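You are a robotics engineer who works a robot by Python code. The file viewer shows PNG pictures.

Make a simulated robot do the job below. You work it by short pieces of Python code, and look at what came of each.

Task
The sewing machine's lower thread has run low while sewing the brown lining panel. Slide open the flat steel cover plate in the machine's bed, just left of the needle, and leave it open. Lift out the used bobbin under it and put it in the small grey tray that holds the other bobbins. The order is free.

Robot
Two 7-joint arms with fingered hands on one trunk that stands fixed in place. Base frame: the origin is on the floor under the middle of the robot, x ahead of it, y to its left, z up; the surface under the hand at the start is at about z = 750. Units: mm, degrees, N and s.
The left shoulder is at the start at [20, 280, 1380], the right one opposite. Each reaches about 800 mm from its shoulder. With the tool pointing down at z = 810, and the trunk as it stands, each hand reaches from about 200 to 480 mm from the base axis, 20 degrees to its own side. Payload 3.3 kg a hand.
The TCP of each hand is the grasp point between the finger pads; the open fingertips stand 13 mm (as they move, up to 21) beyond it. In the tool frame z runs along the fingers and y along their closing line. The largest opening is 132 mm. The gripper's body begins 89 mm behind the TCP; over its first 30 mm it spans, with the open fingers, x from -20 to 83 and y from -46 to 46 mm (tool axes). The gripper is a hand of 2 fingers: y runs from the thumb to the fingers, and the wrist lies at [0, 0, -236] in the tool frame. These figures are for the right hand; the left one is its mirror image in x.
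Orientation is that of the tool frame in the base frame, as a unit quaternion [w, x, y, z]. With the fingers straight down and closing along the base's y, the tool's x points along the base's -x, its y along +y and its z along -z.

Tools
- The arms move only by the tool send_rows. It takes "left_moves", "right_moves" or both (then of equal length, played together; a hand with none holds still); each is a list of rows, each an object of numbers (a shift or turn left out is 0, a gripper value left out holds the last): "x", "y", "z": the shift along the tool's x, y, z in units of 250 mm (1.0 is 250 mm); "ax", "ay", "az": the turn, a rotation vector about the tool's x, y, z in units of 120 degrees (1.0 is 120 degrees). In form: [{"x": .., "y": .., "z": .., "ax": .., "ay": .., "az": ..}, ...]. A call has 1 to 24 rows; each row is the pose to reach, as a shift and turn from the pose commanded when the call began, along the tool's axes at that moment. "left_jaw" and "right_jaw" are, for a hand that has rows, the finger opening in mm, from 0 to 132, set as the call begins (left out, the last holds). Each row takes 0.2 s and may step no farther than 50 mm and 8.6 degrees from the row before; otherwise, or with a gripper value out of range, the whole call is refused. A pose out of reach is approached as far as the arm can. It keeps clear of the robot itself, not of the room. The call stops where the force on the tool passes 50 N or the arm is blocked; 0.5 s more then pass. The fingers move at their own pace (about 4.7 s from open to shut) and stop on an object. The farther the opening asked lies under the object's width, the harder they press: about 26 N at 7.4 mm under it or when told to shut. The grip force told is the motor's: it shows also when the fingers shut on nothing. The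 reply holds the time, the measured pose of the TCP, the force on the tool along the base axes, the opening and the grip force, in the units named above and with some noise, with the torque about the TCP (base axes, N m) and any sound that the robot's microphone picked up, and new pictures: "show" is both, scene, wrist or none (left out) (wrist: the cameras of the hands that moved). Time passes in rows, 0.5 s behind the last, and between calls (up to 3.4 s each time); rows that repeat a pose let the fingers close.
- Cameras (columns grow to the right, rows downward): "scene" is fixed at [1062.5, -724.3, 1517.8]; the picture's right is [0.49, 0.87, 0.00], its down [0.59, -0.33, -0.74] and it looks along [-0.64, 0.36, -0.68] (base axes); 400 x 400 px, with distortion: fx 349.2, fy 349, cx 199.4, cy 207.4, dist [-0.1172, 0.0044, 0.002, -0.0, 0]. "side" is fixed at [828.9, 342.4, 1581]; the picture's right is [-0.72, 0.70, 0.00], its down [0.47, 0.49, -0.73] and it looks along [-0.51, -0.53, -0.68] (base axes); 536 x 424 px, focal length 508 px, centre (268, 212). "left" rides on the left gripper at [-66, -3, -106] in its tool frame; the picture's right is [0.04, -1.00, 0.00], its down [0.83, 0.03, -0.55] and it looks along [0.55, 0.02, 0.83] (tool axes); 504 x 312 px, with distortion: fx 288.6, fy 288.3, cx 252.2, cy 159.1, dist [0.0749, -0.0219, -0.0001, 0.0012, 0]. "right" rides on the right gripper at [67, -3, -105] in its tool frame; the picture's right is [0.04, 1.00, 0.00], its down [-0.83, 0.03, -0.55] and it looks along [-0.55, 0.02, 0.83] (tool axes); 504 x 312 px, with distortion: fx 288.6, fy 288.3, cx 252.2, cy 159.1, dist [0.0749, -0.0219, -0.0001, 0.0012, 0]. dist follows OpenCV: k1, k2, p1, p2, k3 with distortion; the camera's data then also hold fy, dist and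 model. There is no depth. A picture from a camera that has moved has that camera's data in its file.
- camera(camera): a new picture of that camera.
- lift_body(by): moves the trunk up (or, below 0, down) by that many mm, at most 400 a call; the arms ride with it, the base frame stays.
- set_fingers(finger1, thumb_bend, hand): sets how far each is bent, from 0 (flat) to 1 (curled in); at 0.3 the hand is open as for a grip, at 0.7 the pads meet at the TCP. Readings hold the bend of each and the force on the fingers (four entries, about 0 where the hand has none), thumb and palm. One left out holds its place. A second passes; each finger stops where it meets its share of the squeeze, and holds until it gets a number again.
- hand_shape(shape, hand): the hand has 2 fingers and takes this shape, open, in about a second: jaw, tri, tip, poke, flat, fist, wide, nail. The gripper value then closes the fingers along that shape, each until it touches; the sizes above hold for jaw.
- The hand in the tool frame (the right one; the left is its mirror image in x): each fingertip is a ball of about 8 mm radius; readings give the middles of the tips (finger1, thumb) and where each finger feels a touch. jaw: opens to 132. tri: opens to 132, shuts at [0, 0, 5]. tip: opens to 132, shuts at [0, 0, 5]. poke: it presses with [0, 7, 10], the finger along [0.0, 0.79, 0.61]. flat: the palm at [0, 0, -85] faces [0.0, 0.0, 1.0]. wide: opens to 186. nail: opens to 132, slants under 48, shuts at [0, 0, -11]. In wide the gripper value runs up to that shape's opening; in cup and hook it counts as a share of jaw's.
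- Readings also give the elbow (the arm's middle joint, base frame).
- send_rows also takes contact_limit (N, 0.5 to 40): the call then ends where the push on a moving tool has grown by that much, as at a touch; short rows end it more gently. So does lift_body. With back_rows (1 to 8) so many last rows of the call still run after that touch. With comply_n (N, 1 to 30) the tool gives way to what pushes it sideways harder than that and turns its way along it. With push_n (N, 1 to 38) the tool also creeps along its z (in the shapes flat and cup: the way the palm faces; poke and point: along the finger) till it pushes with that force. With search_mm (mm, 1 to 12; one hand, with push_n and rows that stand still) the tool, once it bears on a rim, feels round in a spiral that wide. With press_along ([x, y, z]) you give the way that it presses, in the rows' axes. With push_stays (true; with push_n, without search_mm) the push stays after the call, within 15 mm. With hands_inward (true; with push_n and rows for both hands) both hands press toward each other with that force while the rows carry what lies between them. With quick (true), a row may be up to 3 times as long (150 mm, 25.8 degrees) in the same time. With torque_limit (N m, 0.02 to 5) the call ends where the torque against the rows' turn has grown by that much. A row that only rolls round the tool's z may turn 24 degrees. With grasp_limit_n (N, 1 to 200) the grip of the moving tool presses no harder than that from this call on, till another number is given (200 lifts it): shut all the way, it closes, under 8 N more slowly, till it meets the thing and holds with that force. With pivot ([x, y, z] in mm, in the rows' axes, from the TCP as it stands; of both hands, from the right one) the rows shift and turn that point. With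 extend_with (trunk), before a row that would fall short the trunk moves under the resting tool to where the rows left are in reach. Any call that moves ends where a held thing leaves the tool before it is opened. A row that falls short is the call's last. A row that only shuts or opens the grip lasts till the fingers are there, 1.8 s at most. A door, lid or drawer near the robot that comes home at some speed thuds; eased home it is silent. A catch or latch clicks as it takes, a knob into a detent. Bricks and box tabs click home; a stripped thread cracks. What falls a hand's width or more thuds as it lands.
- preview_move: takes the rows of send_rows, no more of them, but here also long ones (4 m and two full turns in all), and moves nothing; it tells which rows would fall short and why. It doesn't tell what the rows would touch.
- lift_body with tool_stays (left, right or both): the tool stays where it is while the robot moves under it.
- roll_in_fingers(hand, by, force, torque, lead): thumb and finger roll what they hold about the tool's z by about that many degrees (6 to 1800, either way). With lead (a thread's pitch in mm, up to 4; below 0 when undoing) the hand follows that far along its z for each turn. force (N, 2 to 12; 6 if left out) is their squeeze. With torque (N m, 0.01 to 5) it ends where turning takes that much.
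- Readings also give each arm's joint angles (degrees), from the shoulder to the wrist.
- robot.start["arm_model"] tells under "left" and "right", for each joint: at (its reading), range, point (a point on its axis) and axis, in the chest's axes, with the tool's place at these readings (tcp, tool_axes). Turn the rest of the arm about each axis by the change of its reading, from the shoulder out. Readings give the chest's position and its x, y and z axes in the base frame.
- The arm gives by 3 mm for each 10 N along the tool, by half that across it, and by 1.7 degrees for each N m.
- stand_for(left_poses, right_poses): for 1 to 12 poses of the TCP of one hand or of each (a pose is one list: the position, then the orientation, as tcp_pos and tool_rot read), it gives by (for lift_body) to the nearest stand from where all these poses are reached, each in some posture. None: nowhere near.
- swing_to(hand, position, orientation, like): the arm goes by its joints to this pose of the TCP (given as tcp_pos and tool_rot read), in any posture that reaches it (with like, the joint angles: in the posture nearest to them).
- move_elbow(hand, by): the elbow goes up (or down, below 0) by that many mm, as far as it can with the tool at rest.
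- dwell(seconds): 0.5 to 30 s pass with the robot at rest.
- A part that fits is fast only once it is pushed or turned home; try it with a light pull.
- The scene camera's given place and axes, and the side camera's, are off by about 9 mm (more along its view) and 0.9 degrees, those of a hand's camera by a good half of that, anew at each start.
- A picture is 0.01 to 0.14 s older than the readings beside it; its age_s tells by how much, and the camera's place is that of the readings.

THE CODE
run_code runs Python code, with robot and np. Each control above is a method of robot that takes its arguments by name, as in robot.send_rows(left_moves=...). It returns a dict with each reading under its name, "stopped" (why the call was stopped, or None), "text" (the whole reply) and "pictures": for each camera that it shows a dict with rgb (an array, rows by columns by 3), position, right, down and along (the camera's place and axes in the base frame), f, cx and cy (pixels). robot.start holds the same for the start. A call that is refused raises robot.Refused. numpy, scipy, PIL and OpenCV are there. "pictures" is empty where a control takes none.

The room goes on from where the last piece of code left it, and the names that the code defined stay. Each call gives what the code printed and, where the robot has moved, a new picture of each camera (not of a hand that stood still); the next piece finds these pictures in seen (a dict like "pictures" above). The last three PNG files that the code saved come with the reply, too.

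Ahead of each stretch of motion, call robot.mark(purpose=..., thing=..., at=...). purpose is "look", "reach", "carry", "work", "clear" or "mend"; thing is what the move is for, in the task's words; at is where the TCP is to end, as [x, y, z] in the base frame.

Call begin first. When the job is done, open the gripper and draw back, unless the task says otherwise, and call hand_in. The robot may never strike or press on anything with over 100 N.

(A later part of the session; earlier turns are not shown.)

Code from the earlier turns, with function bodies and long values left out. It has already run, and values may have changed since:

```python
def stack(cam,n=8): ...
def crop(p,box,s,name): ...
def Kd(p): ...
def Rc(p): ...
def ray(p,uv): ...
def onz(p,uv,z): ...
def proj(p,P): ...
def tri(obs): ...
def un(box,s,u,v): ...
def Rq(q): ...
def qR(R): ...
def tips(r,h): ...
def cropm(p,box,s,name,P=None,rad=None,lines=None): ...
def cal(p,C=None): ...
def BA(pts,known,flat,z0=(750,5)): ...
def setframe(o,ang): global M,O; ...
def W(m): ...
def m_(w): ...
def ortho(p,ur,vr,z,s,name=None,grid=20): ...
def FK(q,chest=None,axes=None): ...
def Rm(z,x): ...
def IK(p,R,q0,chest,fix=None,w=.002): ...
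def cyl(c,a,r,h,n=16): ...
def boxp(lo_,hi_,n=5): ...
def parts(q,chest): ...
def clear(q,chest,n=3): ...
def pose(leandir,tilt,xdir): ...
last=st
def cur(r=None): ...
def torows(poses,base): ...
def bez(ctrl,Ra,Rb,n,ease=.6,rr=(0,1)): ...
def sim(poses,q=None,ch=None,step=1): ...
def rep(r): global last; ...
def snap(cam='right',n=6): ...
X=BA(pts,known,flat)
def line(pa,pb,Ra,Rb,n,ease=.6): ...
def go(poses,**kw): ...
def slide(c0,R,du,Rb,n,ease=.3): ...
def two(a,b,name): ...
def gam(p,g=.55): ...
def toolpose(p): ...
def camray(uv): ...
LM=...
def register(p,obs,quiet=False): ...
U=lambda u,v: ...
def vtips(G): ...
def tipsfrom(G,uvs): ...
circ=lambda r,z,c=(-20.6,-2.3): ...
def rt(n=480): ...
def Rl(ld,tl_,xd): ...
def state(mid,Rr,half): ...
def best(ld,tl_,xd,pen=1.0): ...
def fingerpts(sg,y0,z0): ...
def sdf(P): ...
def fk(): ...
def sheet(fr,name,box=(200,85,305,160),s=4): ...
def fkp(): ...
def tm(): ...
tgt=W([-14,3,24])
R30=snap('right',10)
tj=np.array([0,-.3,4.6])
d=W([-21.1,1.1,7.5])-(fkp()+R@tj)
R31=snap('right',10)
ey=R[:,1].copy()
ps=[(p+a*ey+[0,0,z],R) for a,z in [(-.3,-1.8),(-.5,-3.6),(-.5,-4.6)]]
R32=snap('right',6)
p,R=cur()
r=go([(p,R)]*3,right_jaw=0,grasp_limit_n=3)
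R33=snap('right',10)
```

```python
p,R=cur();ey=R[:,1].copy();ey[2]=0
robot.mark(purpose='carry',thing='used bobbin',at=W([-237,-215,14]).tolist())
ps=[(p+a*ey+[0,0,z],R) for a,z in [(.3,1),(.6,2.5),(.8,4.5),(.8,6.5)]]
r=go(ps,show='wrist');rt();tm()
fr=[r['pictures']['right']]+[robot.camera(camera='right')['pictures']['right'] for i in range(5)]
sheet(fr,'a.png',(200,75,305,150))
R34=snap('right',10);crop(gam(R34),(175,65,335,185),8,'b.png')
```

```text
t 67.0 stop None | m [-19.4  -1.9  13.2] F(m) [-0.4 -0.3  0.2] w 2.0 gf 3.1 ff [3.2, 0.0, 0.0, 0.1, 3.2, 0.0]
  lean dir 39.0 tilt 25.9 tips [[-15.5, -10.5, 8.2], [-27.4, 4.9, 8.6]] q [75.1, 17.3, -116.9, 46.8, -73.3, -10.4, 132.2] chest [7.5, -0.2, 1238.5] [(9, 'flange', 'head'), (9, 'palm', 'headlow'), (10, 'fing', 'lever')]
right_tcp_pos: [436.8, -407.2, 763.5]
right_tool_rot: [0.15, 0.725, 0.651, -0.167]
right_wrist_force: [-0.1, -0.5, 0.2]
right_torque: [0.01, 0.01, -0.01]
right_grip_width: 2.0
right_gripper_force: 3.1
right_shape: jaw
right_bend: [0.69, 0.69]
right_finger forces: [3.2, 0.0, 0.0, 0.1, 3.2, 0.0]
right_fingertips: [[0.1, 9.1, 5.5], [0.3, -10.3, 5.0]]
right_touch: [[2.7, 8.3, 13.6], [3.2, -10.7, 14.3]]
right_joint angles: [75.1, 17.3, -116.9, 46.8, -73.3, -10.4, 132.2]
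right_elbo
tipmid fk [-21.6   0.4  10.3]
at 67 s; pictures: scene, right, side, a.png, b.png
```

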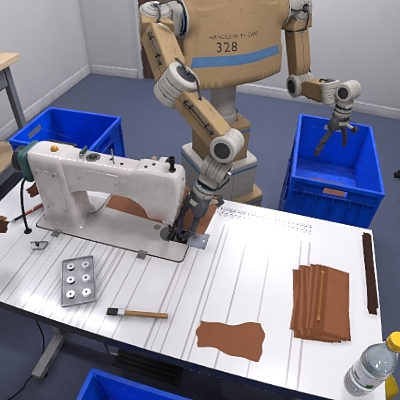

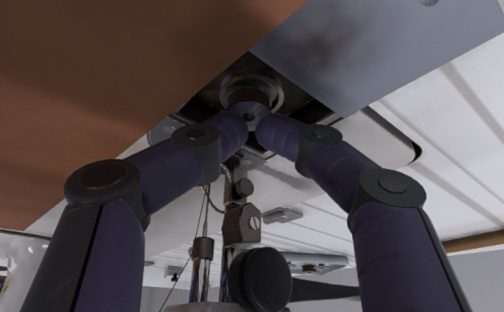

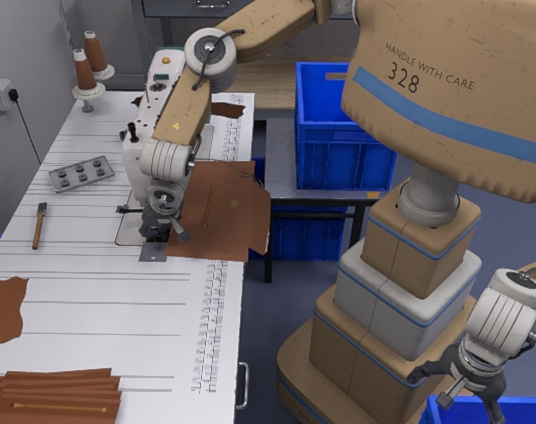

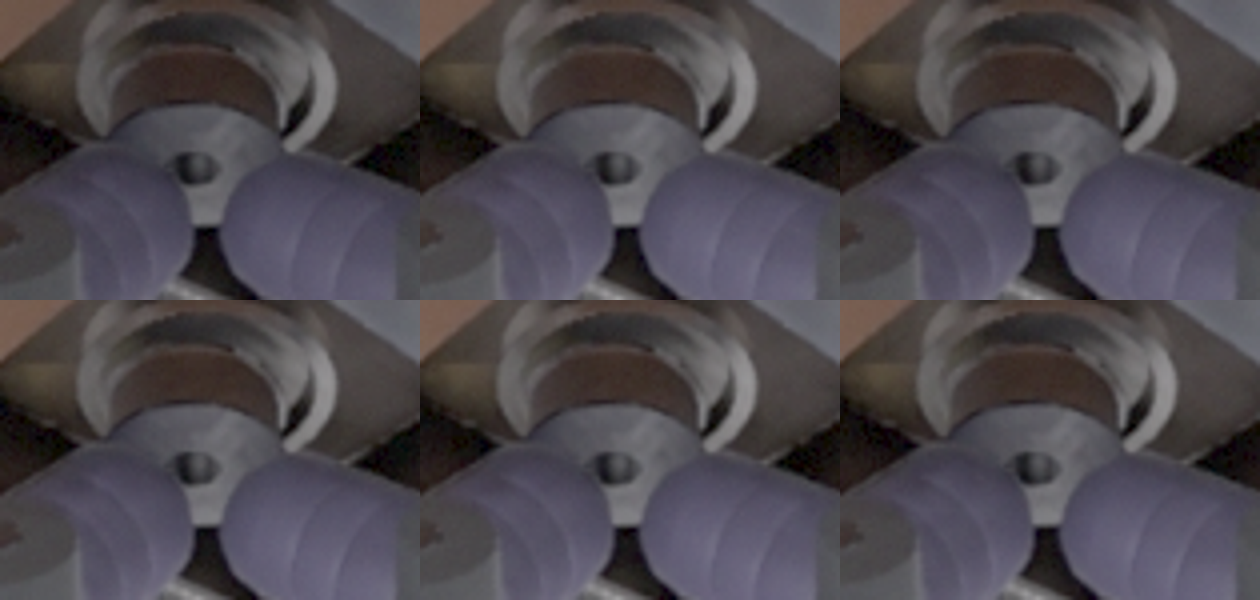

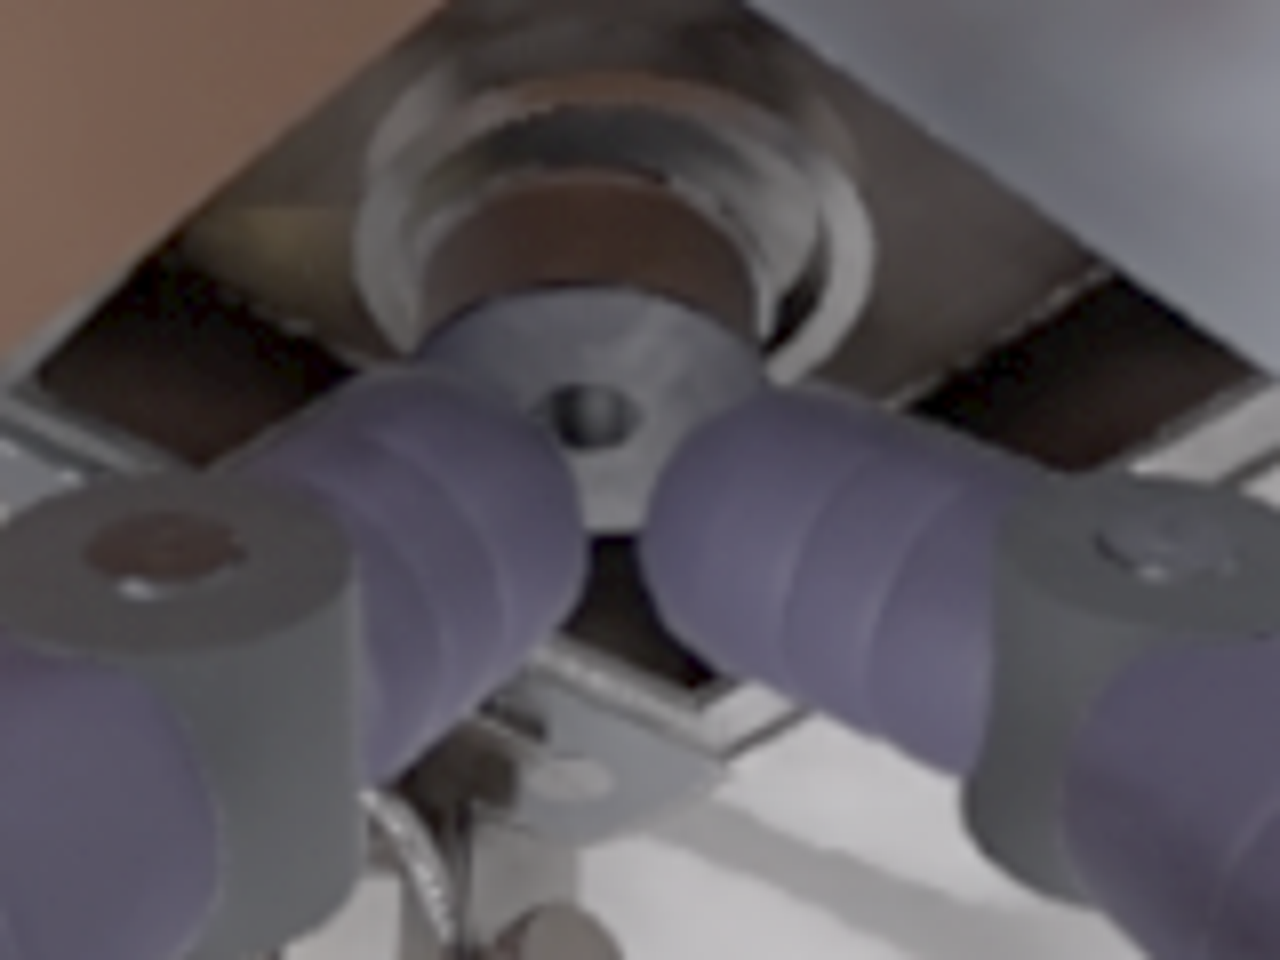

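```python
tb=np.array([3.3,-1.7,12.3])   # top middle of the held bobbin in the tool frame
spot=np.mean([m_(X[k]) for k in ('b1','b2','b3','b4')],0);print(spot)
CA=last['chest axes'];_FK=FK
def FK(q,chest=None,axes=None): return _FK(q,chest,CA if axes is None else axes)
cc=np.array(last['chest position']);print(m_(FK(last['right_joint angles'],cc)[0]),m_(cur()[0]))
for by in (-40,-70,-100,-130):
  for ld in (85,95,105):
    for tl_ in (19,22,25):
        Rw=pose(ld,tl_,ld);out=[]
        for q3 in (-115,-95):
            q,e=IK(W(spot)-Rw@tb,Rw,np.array([70,60,q3,30,-47,10,20.]),cc+[0,0,by],(2,q3));out.append((q[3].round(),round(e,1),clear(q,cc+[0,0,by],2)))
        if out[1][1]<1: print(by,ld,tl_,*out)
```

```text
[-237.5 -215.4   12.9]
[-19.6   1.2  15.2] [-19.4  -1.9  13.2]
-40 85 25 (np.float64(36.0), np.float64(0.0), [(10, 'j5', 'pin'), (10, 'j6', 'arm')]) (np.float64(32.0), np.float64(0.0), [(9, 'j6', 'arm'), (15, 'j5', 'pin')])
-40 95 25 (np.float64(39.0), np.float64(0.0), [(10, 'j6', 'arm'), (13, 'j5', 'arm')]) (np.float64(34.0), np.float64(0.0), [(9, 'j6', 'arm'), (22, 'j5', 'arm')])
-40 105 25 (np.float64(37.0), np.float64(0.0), [(12, 'j5', 'arm'), (12, 'j6', 'arm')]) (np.float64(32.0), np.float64(0.0), [(11, 'j6', 'arm'), (20, 'j5', 'arm')])
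-70 85 22 (np.float64(32.0), np.float64(0.0), [(16, 'fore', 'pin'), (20, 'j5', 'pin')]) (np.float64(24.0), np.float64(0.0), [(18, 'fore', 'pin'), (22, 'j6', 'arm')])
-70 85 25 (np.float64(43.0), np.float64(0.0), [(10, 'j6', 'arm'), (16, 'j5', 'pin')]) (np.float64(40.0), np.float64(0.0), [(9, 'j6', 'arm'), (19, 'j5', 'pin')])
-70 95 22 (np.float64(35.0), np.float64(0.0), [(21, 'j6', 'arm'), (23, 'j5', 'arm')]) (np.float64(27.0), np.float64(0.0), [(21, 'j6', 'arm'), (28, 'fore', 'pin')])
-70 95 25 (np.float64(45.0), np.float64(0.0), [(9, 'j6', 'arm'), (16, 'j5', 'arm')]) (np.float64(42.0), np.float64(0.0), [(9, 'j6', 'arm'), (24, 'fore', 'winder')])
-70 105 22 (np.float64(33.0), np.float64(0.0), [(22, 'j5', 'arm'), (23, 'j6', 'arm')]) (np.float64(22.0), np.float64(0.0), [(24, 'j6', 'arm'), (29, 'fore', 'winder')])
-70 105 25 (np.float64(44.0), np.float64(0.0), [(12, 'j6', 'arm'), (15, 'j5', 'winder')]) (np.float64(40.0), np.float64(0.0), [(11, 'j6', 'arm'), (23, 'fore', 'winder')])
-100 85 22 (np.float64(38.0), np.float64(0.0), [(19, 'fore', 'pin'), (21, 'j6', 'arm')]) (np.float64(32.0), np.float64(0.0), [(22, 'fore', 'pin'), (22, 'j6', 'arm')])
-100 85 25 (np.float64(48.0), np.float64(0.0), [(10, 'j6', 'arm'), (18, 'j5', 'pin')]) (np.float64(45.0), np.float64(0.0), [(9, 'j6', 'arm'), (22, 'j5', 'pin')])
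-100 95 22 (np.float64(40.0), np.float64(0.0), [(21, 'j6', 'arm'), (26, 'j5', 'arm')]) (np.float64(34.0), np.float64(0.0), [(21, 'j6', 'arm'), (29, 'fore', 'winder')])
-100 95 25 (np.float64(49.0), np.float64(0.0), [(9, 'j6', 'arm'), (19, 'j5', 'arm')]) (np.float64(46.0), np.float64(0.0), [(9, 'j6', 'arm'), (23, 'fore', 'winder')])
-100 105 22 (np.float64(38.0), np.float64(0.0), [(23, 'j6', 'arm'), (26, 'j5', 'arm')]) (np.float64(31.0), np.float64(0.0), [(24, 'j6', 'arm'), (28, 'fore', 'winder')])
-100 105 25 (np.float64(48.0), np.float64(0.0), [(12, 'j6', 'arm'), (17, 'j5', 'winder')]) (np.float64(45.0), np.float64(0.0), [(12, 'j6', 'arm'), (22, 'fore', 'winder')])
-130 85 22 (np.float64(41.0), np.float64(0.0), [(20, 'fore', 'pin'), (22, 'j6', 'arm')]) (np.float64(36.0), np.float64(0.0), [(22, 'j6', 'arm'), (24, 'fore', 'pin')])
-130 85 25 (np.float64(51.0), np.float64(0.0), [(9, 'j6', 'arm'), (19, 'j5', 'pin')]) (np.float64(48.0), np.float64(0.0), [(9, 'j6', 'arm'), (20, 'fore', 'winder')])
-130 95 22 (np.float64(43.0), np.float64(0.0), [(21, 'j6', 'arm'), (27, 'fore', 'winder')]) (np.float64(38.0), np.float64(0.0), [(21, 'j6', 'arm'), (24, 'fore', 'winder')])
-130 95 25 (np.float64(52.0), np.float64(0.0), [(9, 'j6', 'arm'), (21, 'fore', 'winder')]) (np.float64(49.0), np.float64(0.0), [(9, 'j6', 'arm'), (19, 'fore', 'winder')])
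-130 105 22 (np.float64(41.0), np.float64(0.0), [(23, 'j6', 'arm'), (26, 'fore', 'winder')]) (np.float64(35.0), np.float64(0.0), [(24, 'fore', 'winder'), (24, 'j6', 'arm')])
-130 105 25 (np.float64(51.0), np.float64(0.0), [(11, 'j6', 'arm'), (20, 'fore', 'winder')]) (np.float64(47.0), np.float64(0.0), [(12, 'j6', 'arm'), (18, 'fore', 'winder')])
at 67 s; pictures: none, as the robot has not moved
```

```python
from scipy.interpolate import CubicSpline
_parts=parts
def parts(q,chest):
    d=_parts(q,chest);p,R,J,AX=FK(q,chest);d['bob']=p+boxp([-12,-20,-25],[18,20,26],4)@R.T;return d
p,R=cur();b0=m_(p+R@tb)
RT=pose(100,22,100)
wp=np.array([list(b0)+[39,25.9],[b0[0]+3,b0[1]+2.5,b0[2]+20,39,26],[10,36,90,45,27],[22,62,190,58,29],[-10,62,285,72,31],[-100,0,325,86,31],[-185,-120,305,96,27],[-228,-202,215,100,23],[spot[0],spot[1],120,100,22]])
s=np.r_[0,np.cumsum(np.linalg.norm(np.diff(wp[:,:3],axis=0),axis=1))];cs=CubicSpline(s,wp,bc_type='natural');print(s)
def along(sv): 
    out=[]
    for x in cs(sv):
        Rr=pose(x[3],x[4],x[3]);out.append((W(x[:3])-Rr@tb,Rr))
    return out
def prof(a,b,n,ease=.85):
    t=np.arange(1,n+1)/n;return a+(b-a)*((1-ease)*t+ease*(3*t*t-2*t**3))
PA=along(prof(0,s[4],18));PB=along(prof(s[4],s[-1],24))
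q=sim(PA,step=2);q=sim(PB,q,step=2)
print(robot.preview_move(right_moves=torows((PA+PB)[1::2],cur()))['text'])
```

```text
[  0.   20.4 103.7 207.7 307.9 424.3 572.7 701.8 798.3]
0 [-18.8  -1.5  18.1] [  75.   17. -117.   45.  -74.   -9.  131.] 0.0 [(0, 'bob', 'bar'), (7, 'flange', 'head')]
2 [-14.9   2.1  39.4] [  78.   18. -116.   51.  -77.  -11.  134.] 0.0 [(0, 'bob', 'bar'), (9, 'fing', 'block')]
4 [-3.  16.1 69.1] [  82.   19. -114.   59.  -82.  -12.  139.] 0.0 [(7, 'bob', 'lever'), (14, 'fing', 'headlow')]
6 [ 13.8  37.7 104.4] [  90.   17. -119.   71.  -84.   -7.  146.] 0.0 [(17, 'bob', 'headlow'), (31, 'fing', 'head')]
8 [ 24.4  53.7 148. ] [  99.   16. -124.   83.  -84.   -2.  150.] 0.0 [(26, 'bob', 'head'), (43, 'fing', 'head')]
10 [ 25.5  62.9 196.4] [ 109.   16. -126.   95.  -84.    1.  152.] 0.0 [(25, 'bob', 'head'), (47, 'fing', 'guard')]
12 [ 18.6  68.3 242.1] [ 118.   17. -127.  105.  -84.    4.  151.] 0.0 [(25, 'bob', 'head'), (47, 'fing', 'guard')]
14 [  6.7  68.7 275.7] [ 125.   20. -127.  112.  -84.    6.  149.] 0.0 [(22, 'bob', 'head'), (63, 'fing', 'guard')]
16 [ -4.4  65.8 293.7] [ 129.   23. -127.  117.  -84.    6.  146.] 0.0 [(31, 'bob', 'head'), (73, 'fing', 'guard')]
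17 [ -7.3  64.8 297.2] [ 130.   24. -127.  118.  -84.    6.  145.] 0.0 [(32, 'bob', 'guard'), (75, 'fing', 'guard')]
0 [-10.5  63.5 300.7] [ 130.   24. -127.  119.  -84.    6.  145.] 0.0 [(32, 'bob', 'guard'), (77, 'fing', 'guard')]
2 [-25.6  56.3 313.4] [ 134.   28. -128.  122.  -84.    5.  141.] 0.0 [(37, 'bob', 'guard'), (83, 'fing', 'screw')]
4 [-53.4  39.3 327.1] [ 139.   36. -131.  127.  -84.    3.  132.] 0.0 [(30, 'bob', 'screw'), (79, 'fing', 'screw')]
6 [-90.8  10.1 336.2] [ 146.   48. -136.  127.  -84.   -1.  117.] 0.0 [(37, 'bob', 'screw'), (73, 'fing', 'screw')]
8 [-128.3  -29.9  339.2] [ 153.   60. -141.  121.  -84.   -4.   95.] 0.0 [(44, 'bob', 'pin'), (73, 'fing', 'pin')]
10 [-160.6  -76.7  333. ] [ 156.   68. -145.  108.  -82.   -6.   72.] 0.0 [(54, 'bob', 'pin'), (73, 'fing', 'pin')]
12 [-187.7 -124.9  313.2] [ 152.   70. -147.   92.  -75.   -4.   53.] 0.0 [(73, 'cam', 'pin'), (82, 'bob', 'arm')]
14 [-209.7 -167.2  279.1] [ 141.   69. -147.   76.  -65.    2.   39.] 0.0 [(56, 'cam', 'pin'), (104, 'bob', 'arm')]
16 [-224.4 -195.9  237.2] [ 127.   66. -147.   63.  -55.   11.   34.] 0.0 [(60, 'cam', 'arm'), (110, 'palm', 'arm')]
18 [-231.7 -208.6  195.2] [ 115.   63. -146.   55.  -46.   16.   35.] 0.0 [(48, 'cam', 'arm'), (103, 'palm', 'arm')]
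20 [-234.6 -212.3  160.3] [ 106.   62. -145.   51.  -40.   18.   38.] 0.0 [(41, 'cam', 'arm'), (90, 'flange', 'arm')]
22 [-235.8 -213.4  137.9] [ 100.   61. -144.   48.  -36.   20.   39.] 0.0 [(42, 'cam', 'arm'), (83, 'flange', 'arm')]
23 [-236.1 -213.6  132.6] [  99.   60. -144.   47.  -35.   20.   40.] 0.0 [(43, 'cam', 'arm'), (82, 'flange', 'arm')]
every row is in reach
right fingertips at the last pose, as now bent (base frame): [[441.0, -702.0, 878.0], [430.0, -718.0, 879.0]]
at 67 s; pictures: scene, side
```

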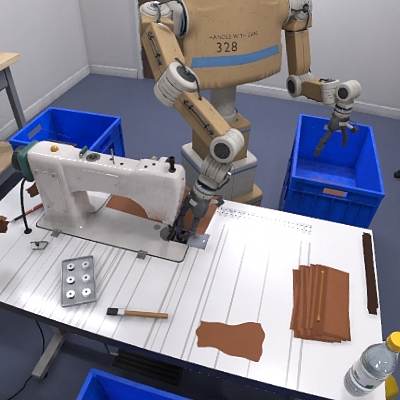

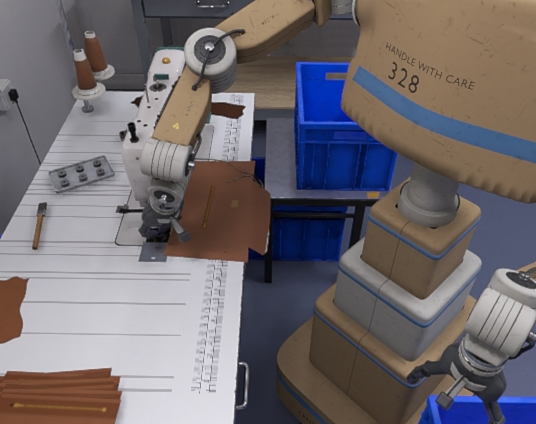

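```python
wp=np.array([list(b0)+[39,25.9],[b0[0]+4,b0[1]+3,b0[2]+18,39,26.5],[18,38,85,46,30],[26,62,190,59,37],[-10,62,285,73,42],[-100,0,322,86,42],[-185,-120,303,96,34],[-228,-202,215,100,25],[spot[0],spot[1],120,100,22]])
s=np.r_[0,np.cumsum(np.linalg.norm(np.diff(wp[:,:3],axis=0),axis=1))];cs=CubicSpline(s,wp,bc_type='natural')
PA=along(prof(0,s[4],18));PB=along(prof(s[4],s[-1],24))
q=sim(PA,step=4);q=sim(PB,q,step=4)
pv=robot.preview_move(right_moves=torows((PA+PB)[1::2],cur()))['text'];print(pv)
if pv.startswith('every'):
    robot.mark(purpose='carry',thing='used bobbin',at=(W(spot)-RT@tb).tolist())
    r=go(PA);rt()
    R35=snap('right',6);crop(gam(R35),(175,65,335,185),8,'b.png')
```

```text
0 [-18.5  -1.3  18.1] [  75.   16. -117.   45.  -74.   -9.  131.] 0.0 [(0, 'bob', 'bar'), (7, 'flange', 'head')]
4 [ 3.2 19.1 67.1] [  81.   16. -115.   57.  -83.  -12.  139.] 0.0 [(12, 'bob', 'lever'), (20, 'fing', 'headlow')]
8 [ 32.8  56.2 145.6] [  98.    8. -129.   80.  -84.   -1.  153.] 0.0 [(31, 'bob', 'head'), (52, 'fing', 'head')]
12 [ 21.5  69.9 241.9] [ 117.    7. -133.  105.  -84.    4.  159.] 0.0 [(25, 'bob', 'head'), (52, 'fing', 'guard')]
16 [ -3.7  68.  292.9] [ 128.   11. -132.  121.  -84.    3.  158.] 0.0 [(31, 'bob', 'guard'), (70, 'fing', 'guard')]
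17 [ -6.7  67.  296.3] [ 129.   12. -132.  122.  -84.    2.  158.] 0.0 [(30, 'bob', 'guard'), (72, 'fing', 'guard')]
0 [-10.   65.8 299.7] [ 130.   12. -132.  123.  -84.    2.  158.] 0.0 [(31, 'bob', 'guard'), (73, 'fing', 'guard')]
4 [-53.5  41.5 324.2] [ 138.   24. -135.  135.  -84.   -5.  150.] 0.0 [(31, 'bob', 'screw'), (80, 'fing', 'screw')]
8 [-128.4  -28.   335.3] [ 152.   57. -145.  132.  -84.  -17.  109.] 0.0 [(43, 'bob', 'pin'), (66, 'fing', 'pin')]
12 [-187.7 -123.2  311. ] [ 155.   77. -147.  101.  -76.  -15.   56.] 0.0 [(58, 'cam', 'pin'), (80, 'bob', 'pin')]
16 [-224.6 -195.5  236.6] [ 129.   68. -147.   67.  -54.    6.   35.] 0.0 [(55, 'cam', 'arm'), (105, 'palm', 'arm')]
20 [-234.6 -212.3  160.2] [ 107.   62. -145.   52.  -39.   18.   38.] 0.0 [(41, 'cam', 'arm'), (89, 'flange', 'arm')]
23 [-236.1 -213.6  132.6] [  99.   60. -144.   47.  -34.   20.   40.] 0.0 [(43, 'cam', 'arm'), (82, 'flange', 'arm')]
every row is in reach
right fingertips at the last pose, as now bent (base frame): [[441.0, -702.0, 878.0], [430.0, -718.0, 879.0]]
t 71.5 stop None | m [ -6.8  67.5 294.3] F(m) [ 0.8  0.4 -0.9] w 2.0 gf 2.9 ff [2.9, 0.0, 0.1, 0.1, 3.1, 0.0]
  lean dir 73.1 tilt 41.8 tips [[0.8, 61.4, 290.1], [-17.6, 67.5, 290.4]] q [133.7, 7.0, -138.8, 123.5, -75.6, 4.5, 159.9] chest [7.8, -0.8, 1239.2] [(30, 'bob', 'guard'), (73, 'fing', 'guard'), (132, 'palm', 'guard')]
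right_tcp_pos: [396.7, -349.1, 1044.6]
right_tool_rot: [0.306, 0.481, 0.801, -0.184]
right_wrist_force: [0.3, 0.8, -0.9]
right_torque: [-0.03, 0.02, 0.02]
right_grip_width: 2.0
right_gripper_force: 2.9
right_shape: jaw
right_bend: [0.69, 0.69]
right_finger forces: [2.9, 0.0, 0.1, 0.1, 3.1, 0.0]
right_fingertips: [[0.1, 9.1, 5.5], [0.3, -10.3, 5.0]]
right_touch: [[3.2, 8.3, 13.3], [2.4, -10.7, 13.9]]
right_joint angles: [133.7, 7.0, -138.8, 123.5, -75.6, 4.5, 159.9]
right_elbo
at 72 s; pictures: scene, right, side, b.png
```

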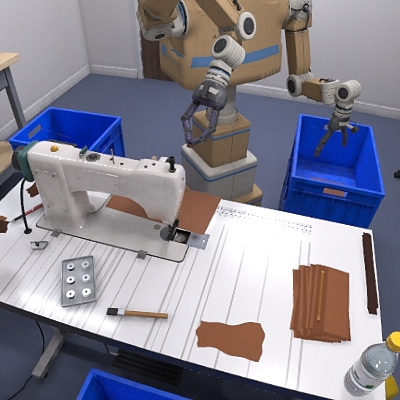

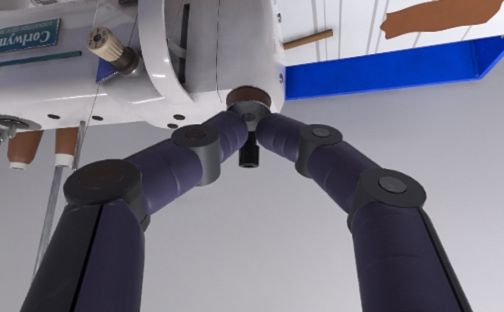

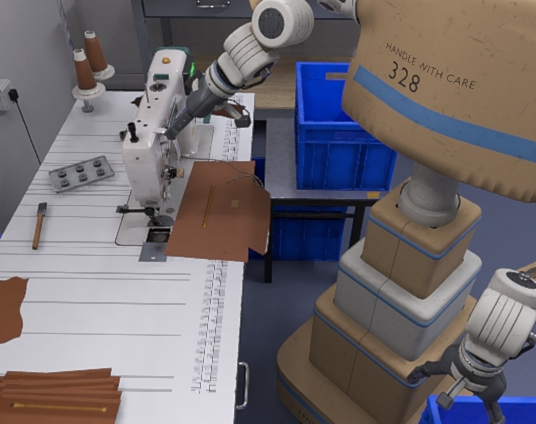

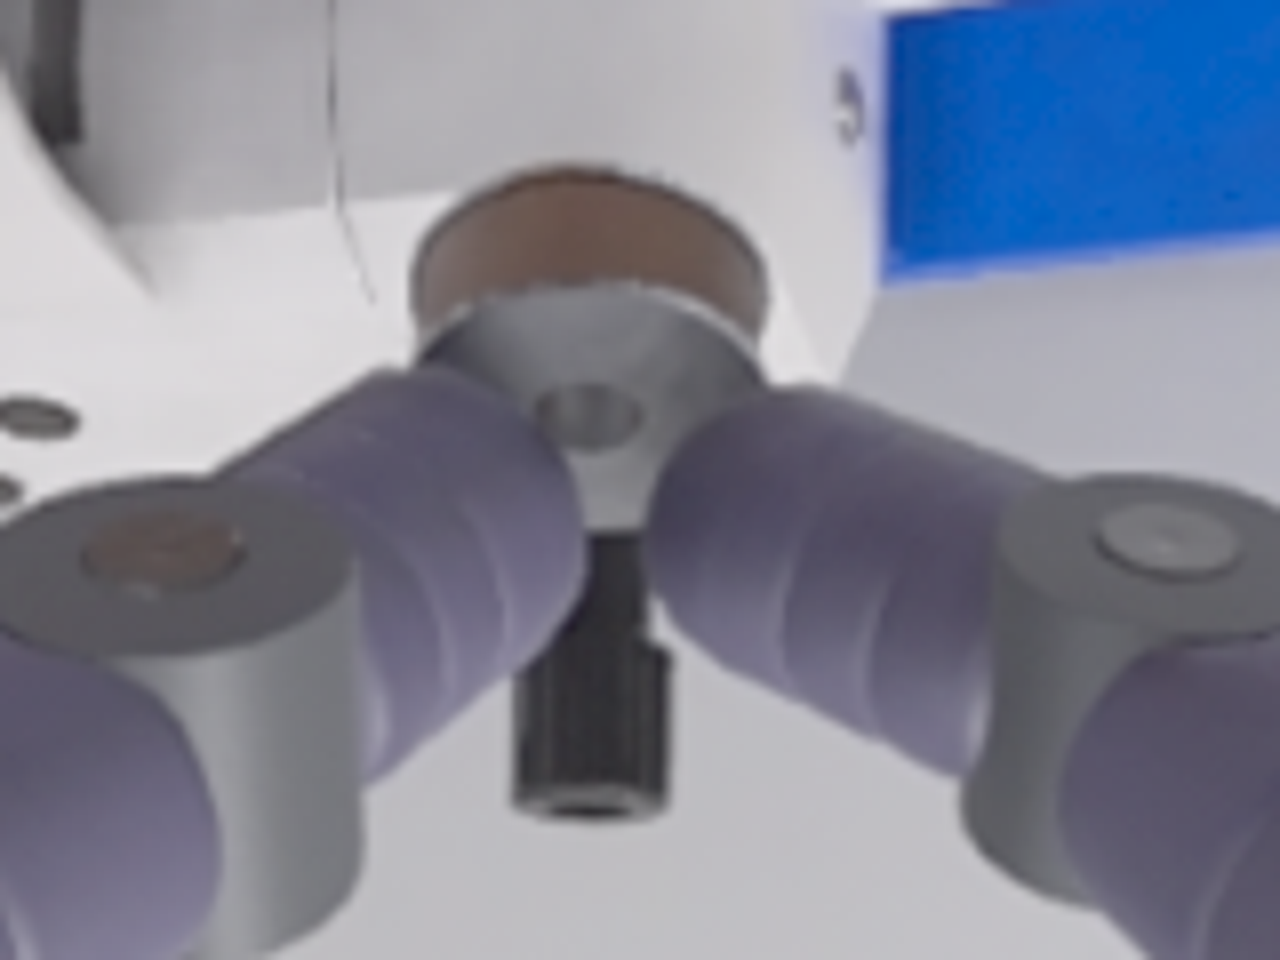

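```python
pv=robot.preview_move(right_moves=torows(PB,cur()))['text'];print(pv)
if pv.startswith('every'):
    r=go(PB);rt(900)
    R36=snap('right',3);R36=snap('right',8);crop(gam(R36,.8),(0,0,504,312),2.5,'b.png')
    qn=last['right_joint angles'];cn=np.array(last['chest position'])
    for by in (-40,-70,-85,-100): print(by,clear(qn,cn+[0,0,by]))
```

```text
every row is in reach
right fingertips at the last pose, as now bent (base frame): [[441.0, -703.0, 881.0], [430.0, -719.0, 882.0]]
t 77.5 stop None | m [-234.5 -214.7  137.3] F(m) [ 0.4 -0.2 -0.5] w 2.0 gf 3.1 ff [2.6, 0.0, 0.1, 0.1, 2.9, 0.0]
  lean dir 99.5 tilt 22.5 tips [[-225.2, -215.0, 132.1], [-244.4, -218.1, 132.6]] q [92.9, 64.1, -121.8, 46.6, -46.4, 11.1, 27.0] chest [6.4, -3.5, 1238.4] [(41, 'cam', 'arm'), (82, 'flange', 'arm'), (84, 'j6', 'arm')]
right_tcp_pos: [434.6, -709.7, 887.6]
right_tool_rot: [0.185, 0.292, 0.936, -0.061]
right_wrist_force: [0.4, 0.1, -0.5]
right_torque: [-0.05, 0.01, -0.04]
right_grip_width: 2.0
right_gripper_force: 3.1
right_shape: jaw
right_bend: [0.69, 0.69]
right_finger forces: [2.6, 0.0, 0.1, 0.1, 2.9, 0.0]
right_fingertips: [[0.1, 9.1, 5.5], [0.3, -10.3, 5.0]]
right_touch: [[2.7, 8.5, 14.0], [1.7, -11.5, 12.9]]
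right_joint angles: [92.9, 64.1, -121.8, 46.6, -46.4, 11.1, 27.0]
right_elbow: [175.6, -531.4, 1228.9]
right joints allow a turn about the tool's z of: [190.0, -210.0]
trunk travel left (down, up): [-521.0, 240.0]
chest position: [6.4, -3.5, 1238.4]
chest axes: [[0.9998, 0.0, -0.0185], [0.0, 1.0, 0.0018], [0.0185, -0.0018, 0.9998]]
-40 [(41, 'cam', 'arm'), (52, 'j6', 'arm'), (67, 'flange', 'arm')]
-70 [(33, 'j6', 'arm'), (41, 'cam', 'arm'), (53, 'j5', 'pin')]
-85 [(25, 'j6', 'arm'), (41, 'cam', 'arm'), (47, 'j5', 'pin')]
-100 [(20, 'j6', 'arm'), (37, 'j5', 'arm'), (40, 'fore', 'winder')]
at 78 s; pictures: scene, right, side, b.png
```

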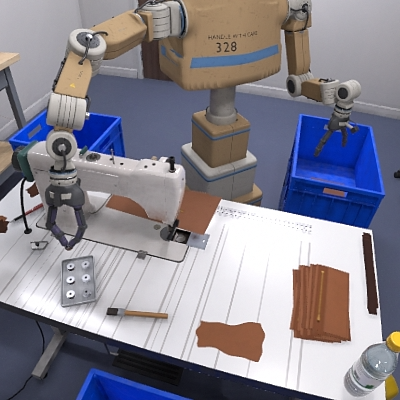

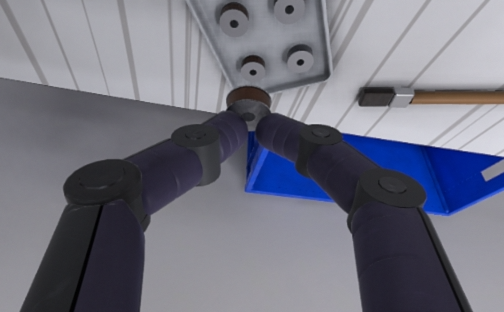

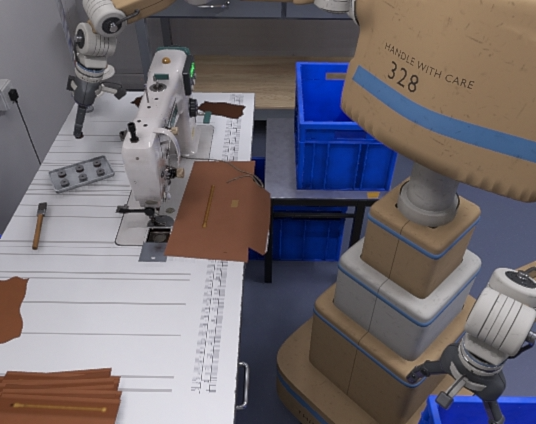

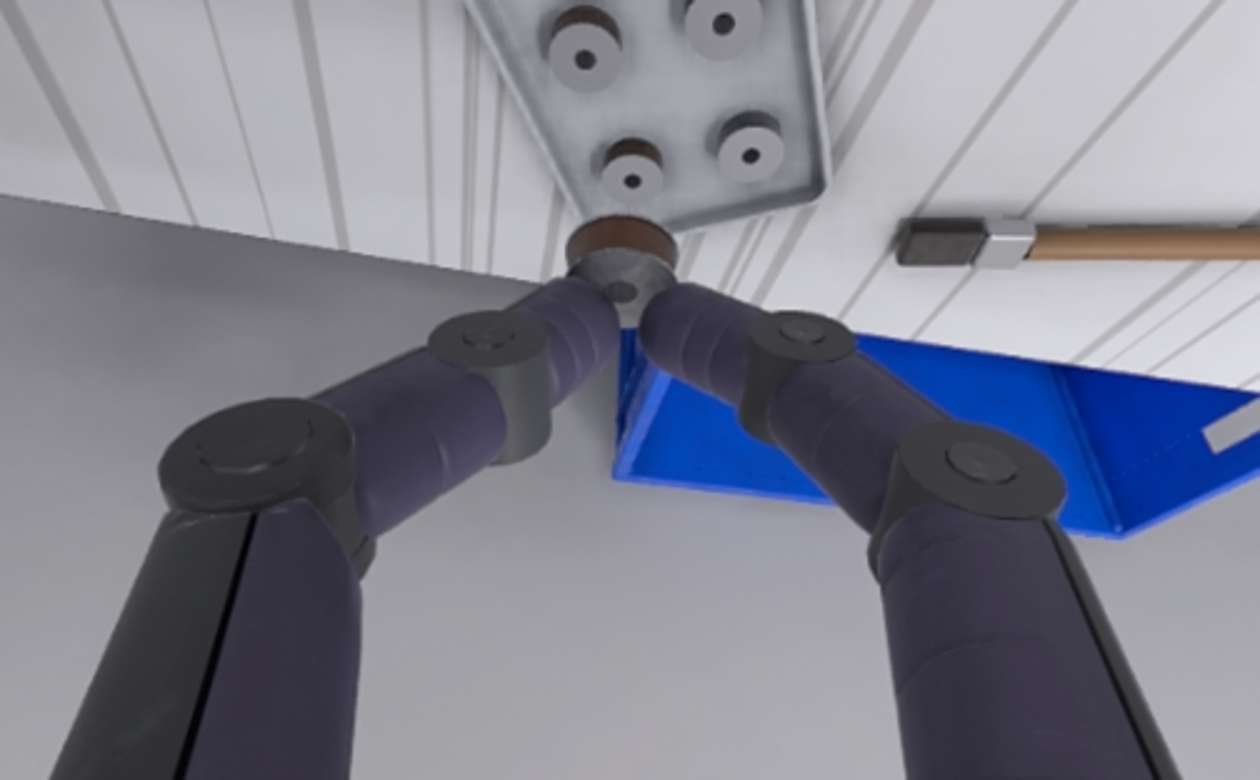

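```python
c=cal(R36)
for k,uv in [('b3',(585,59)),('b4',(723,23)),('b5',(632,180)),('b6',(751,156))]: print(k,m_(onz(c,U(*uv),750.3+12.9)),m_(X[k]))
r=robot.lift_body(by=-88,contact_limit=8);rep(r);print(r['left_tcp_pos'],r['left_wrist_force'])
R37=snap('right',3);R37=snap('right',8);crop(gam(R37,.8),(0,0,504,312),2.5,'b.png')
print('held',m_(cur()[0]+cur()[1]@tb))
```

```text
b3 [-245.1 -243.5   12.9] [-244.1 -244.5   13.3]
b4 [-210.  -225.1   12.9] [-208.5 -225.4   12.9]
b5 [-222.8 -282.    12.9] [-221.5 -283.3   13.5]
b6 [-187.3 -264.    12.9] [-185.9 -265.1   13.3]
t 83.5 stop None | m [-234.7 -214.7   48.4] F(m) [-0.3 -0.1 -0.5] w 2.0 gf 2.8 ff [2.8, 0.0, 0.1, 0.1, 2.9, 0.0]
  lean dir 99.9 tilt 22.4 tips [[-225.4, -215.0, 43.2], [-244.5, -218.2, 43.7]] q [77.3, 65.6, -84.0, 41.0, -58.2, -2.4, 9.6] chest [12.2, -1.7, 1151.8] [(31, 'j6', 'arm'), (45, 'cam', 'arm'), (57, 'fore', 'winder')]
[350.9, 279.6, 716.5] [-1.3, 0.3, 0.3]
held [-236.1 -216.6   35.8]
at 84 s; pictures: scene, right, left, side, b.png
```

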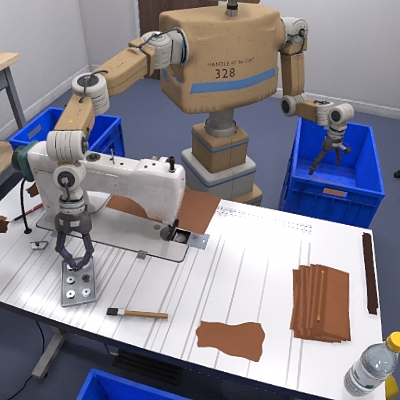

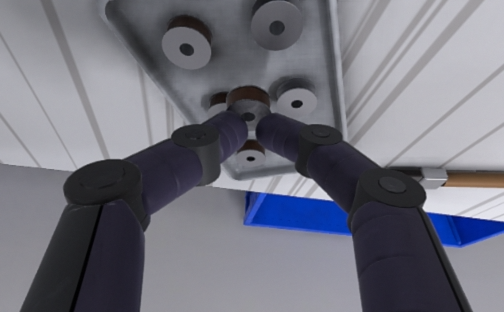

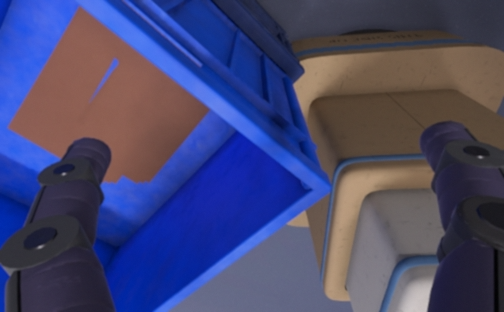

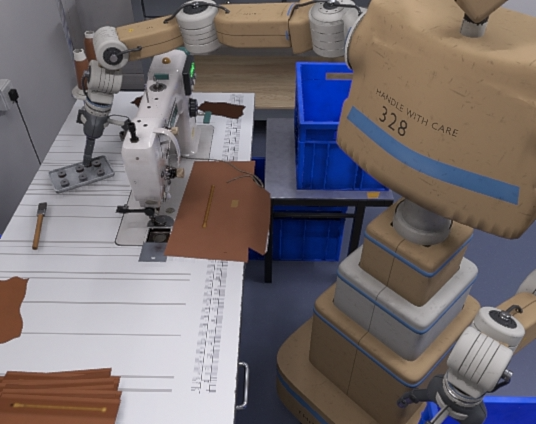

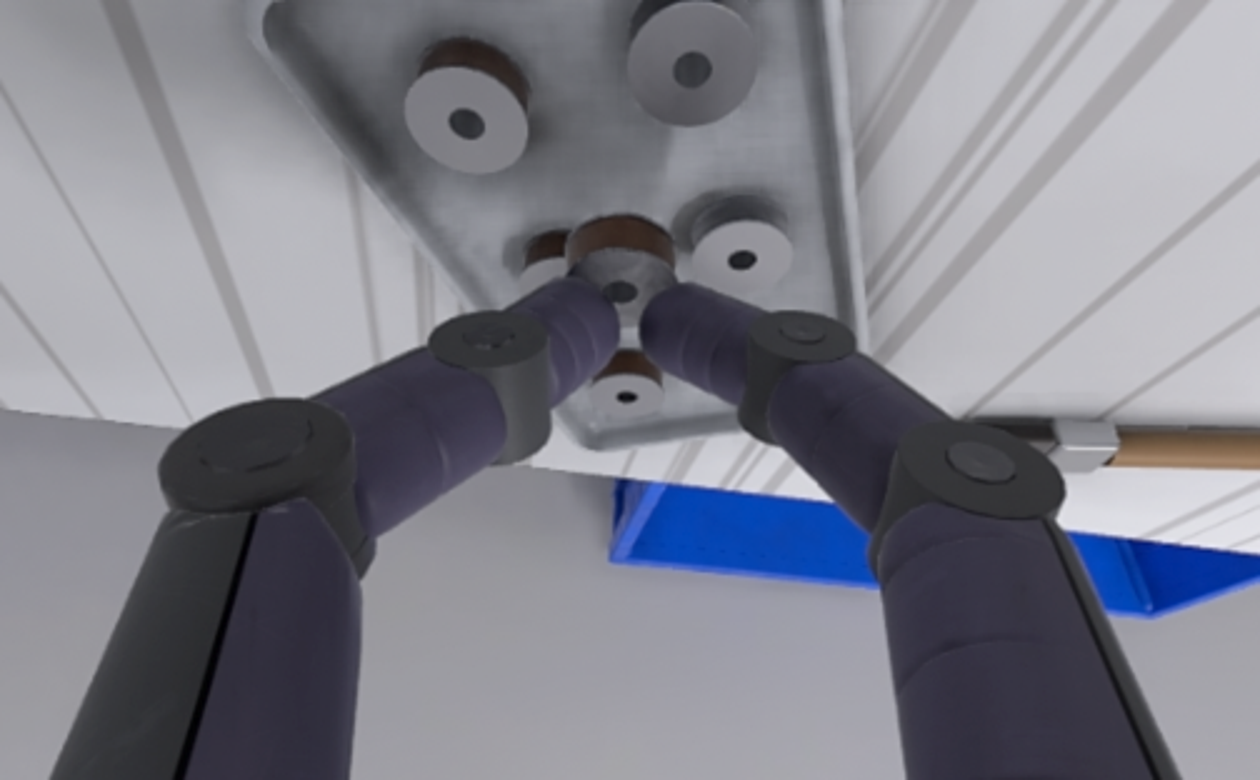

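```python
for k in ('b1','b2','b4','b5'): LM[k]=m_(X[k])
G37=register(R37,{'b1':U(466,124),'b2':U(692,69),'b4':U(742,259),'b5':U(627,397)})
dist=np.linalg.norm(W([-21.4,-1.3,-4.2])-cal(R33)['position']);o,v=ray(G37,U(620,292));held=m_(o+v*dist);print(dist,held,spot)
p,R=cur();c0=p+R@tb;d=spot-held;RP=pose(100,24,100)
mk=lambda L:[(c-Rr@tb,Rr) for c,Rr in L]
ps=mk(bez([c0,c0+M@(d+[0,0,12]),c0+M@(d+[0,0,4])],R,RP,5,.3))+mk([(c0+M@(d+[0,0,z]),RP) for z in (2.5,1.2,0,-1,-2,-3)])
sim(ps,step=5)
pv=robot.preview_move(right_moves=torows(ps,cur()))['text'];print(pv)
if pv.startswith('every') and np.linalg.norm(d[:2])<8:
    r=go(ps,contact_limit=1.5);rt()
    R38=snap('right',3);R38=snap('right',8);crop(gam(R38,.8),(0,0,504,312),2.5,'a.png');crop(gam(R38),(175,65,335,185),8,'b.png')
```

```text
shift [0.8 2.8 0.9] [-0.2, -0.18, -0.08] res px [ 0.2  0.4  0.3 -0.6 -0.2 -0.1 -0.3  0.5]
128.86460241734895 [-236.6 -214.4   37.5] [-237.5 -215.4   12.9]
0 [-235.  -214.9   44.2] [ 75.  64. -85.  38. -57.  -1.   9.] 0.0 [(26, 'j6', 'arm'), (45, 'fore', 'winder')]
5 [-235.7 -215.4   26.2] [ 71.  65. -84.  40. -52.  -1.  11.] 0.0 [(16, 'j6', 'arm'), (26, 'fore', 'winder')]
10 [-235.7 -215.4   20.7] [ 70.  64. -84.  39. -51.  -0.  11.] 0.0 [(16, 'j6', 'arm'), (21, 'fore', 'winder')]
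every row is in reach
right fingertips at the last pose, as now bent (base frame): [[441.0, -705.0, 765.0], [430.0, -720.0, 766.0]]
t 85.8 stop stopped in row 9 (right hand): the force on the tool changed by as much as was asked; the commanded pose now lies on the row's line, as far along as the tool got | m [-236.2 -214.2   25.3] F(m) [ 0.6 -1.2  0.7] w 2.2 gf 2.8 ff [3.5, 0.0, 0.0, 0.0, 3.8, 0.1]
  lean dir 100.4 tilt 23.6 tips [[-226.8, -214.7, 20.3], [-246.0, -217.6, 20.6]] q [71.9, 65.8, -82.9, 41.8, -52.8, -1.4, 11.5] chest [12.1, -1.6, 1151.7] [(19, 'j6', 'arm'), (34, 'fore', 'winder'), (45, 'j5', 'arm')]
right_tcp_pos: [433.1, -710.5, 775.6]
right_tool_rot: [0.196, 0.297, 0.933, -0.06]
right_wrist_force: [1.3, -0.4, 0.7]
right_torque: [-0.03, -0.04, 0.03]
right_grip_width: 2.2
right_gripper_force: 2.8
right_shape: jaw
right_bend: [0.69, 0.69]
right_finger forces: [3.5, 0.0, 0.0, 0.0, 3.8, 0.1]
right_fingertips: [[0.1, 9.1, 5.5], [0.3, -10.3, 5.0]]
right_touch: [[2.9, 7.7, 13.3], [3.9, -11.1, 13.2]]
right_joint angles: [71.9, 65.8, -82.9, 41.8, -52.8, -1.4, 11.5]
right_elbow:
at 86 s; pictures: scene, right, side, a.png, b.png
```

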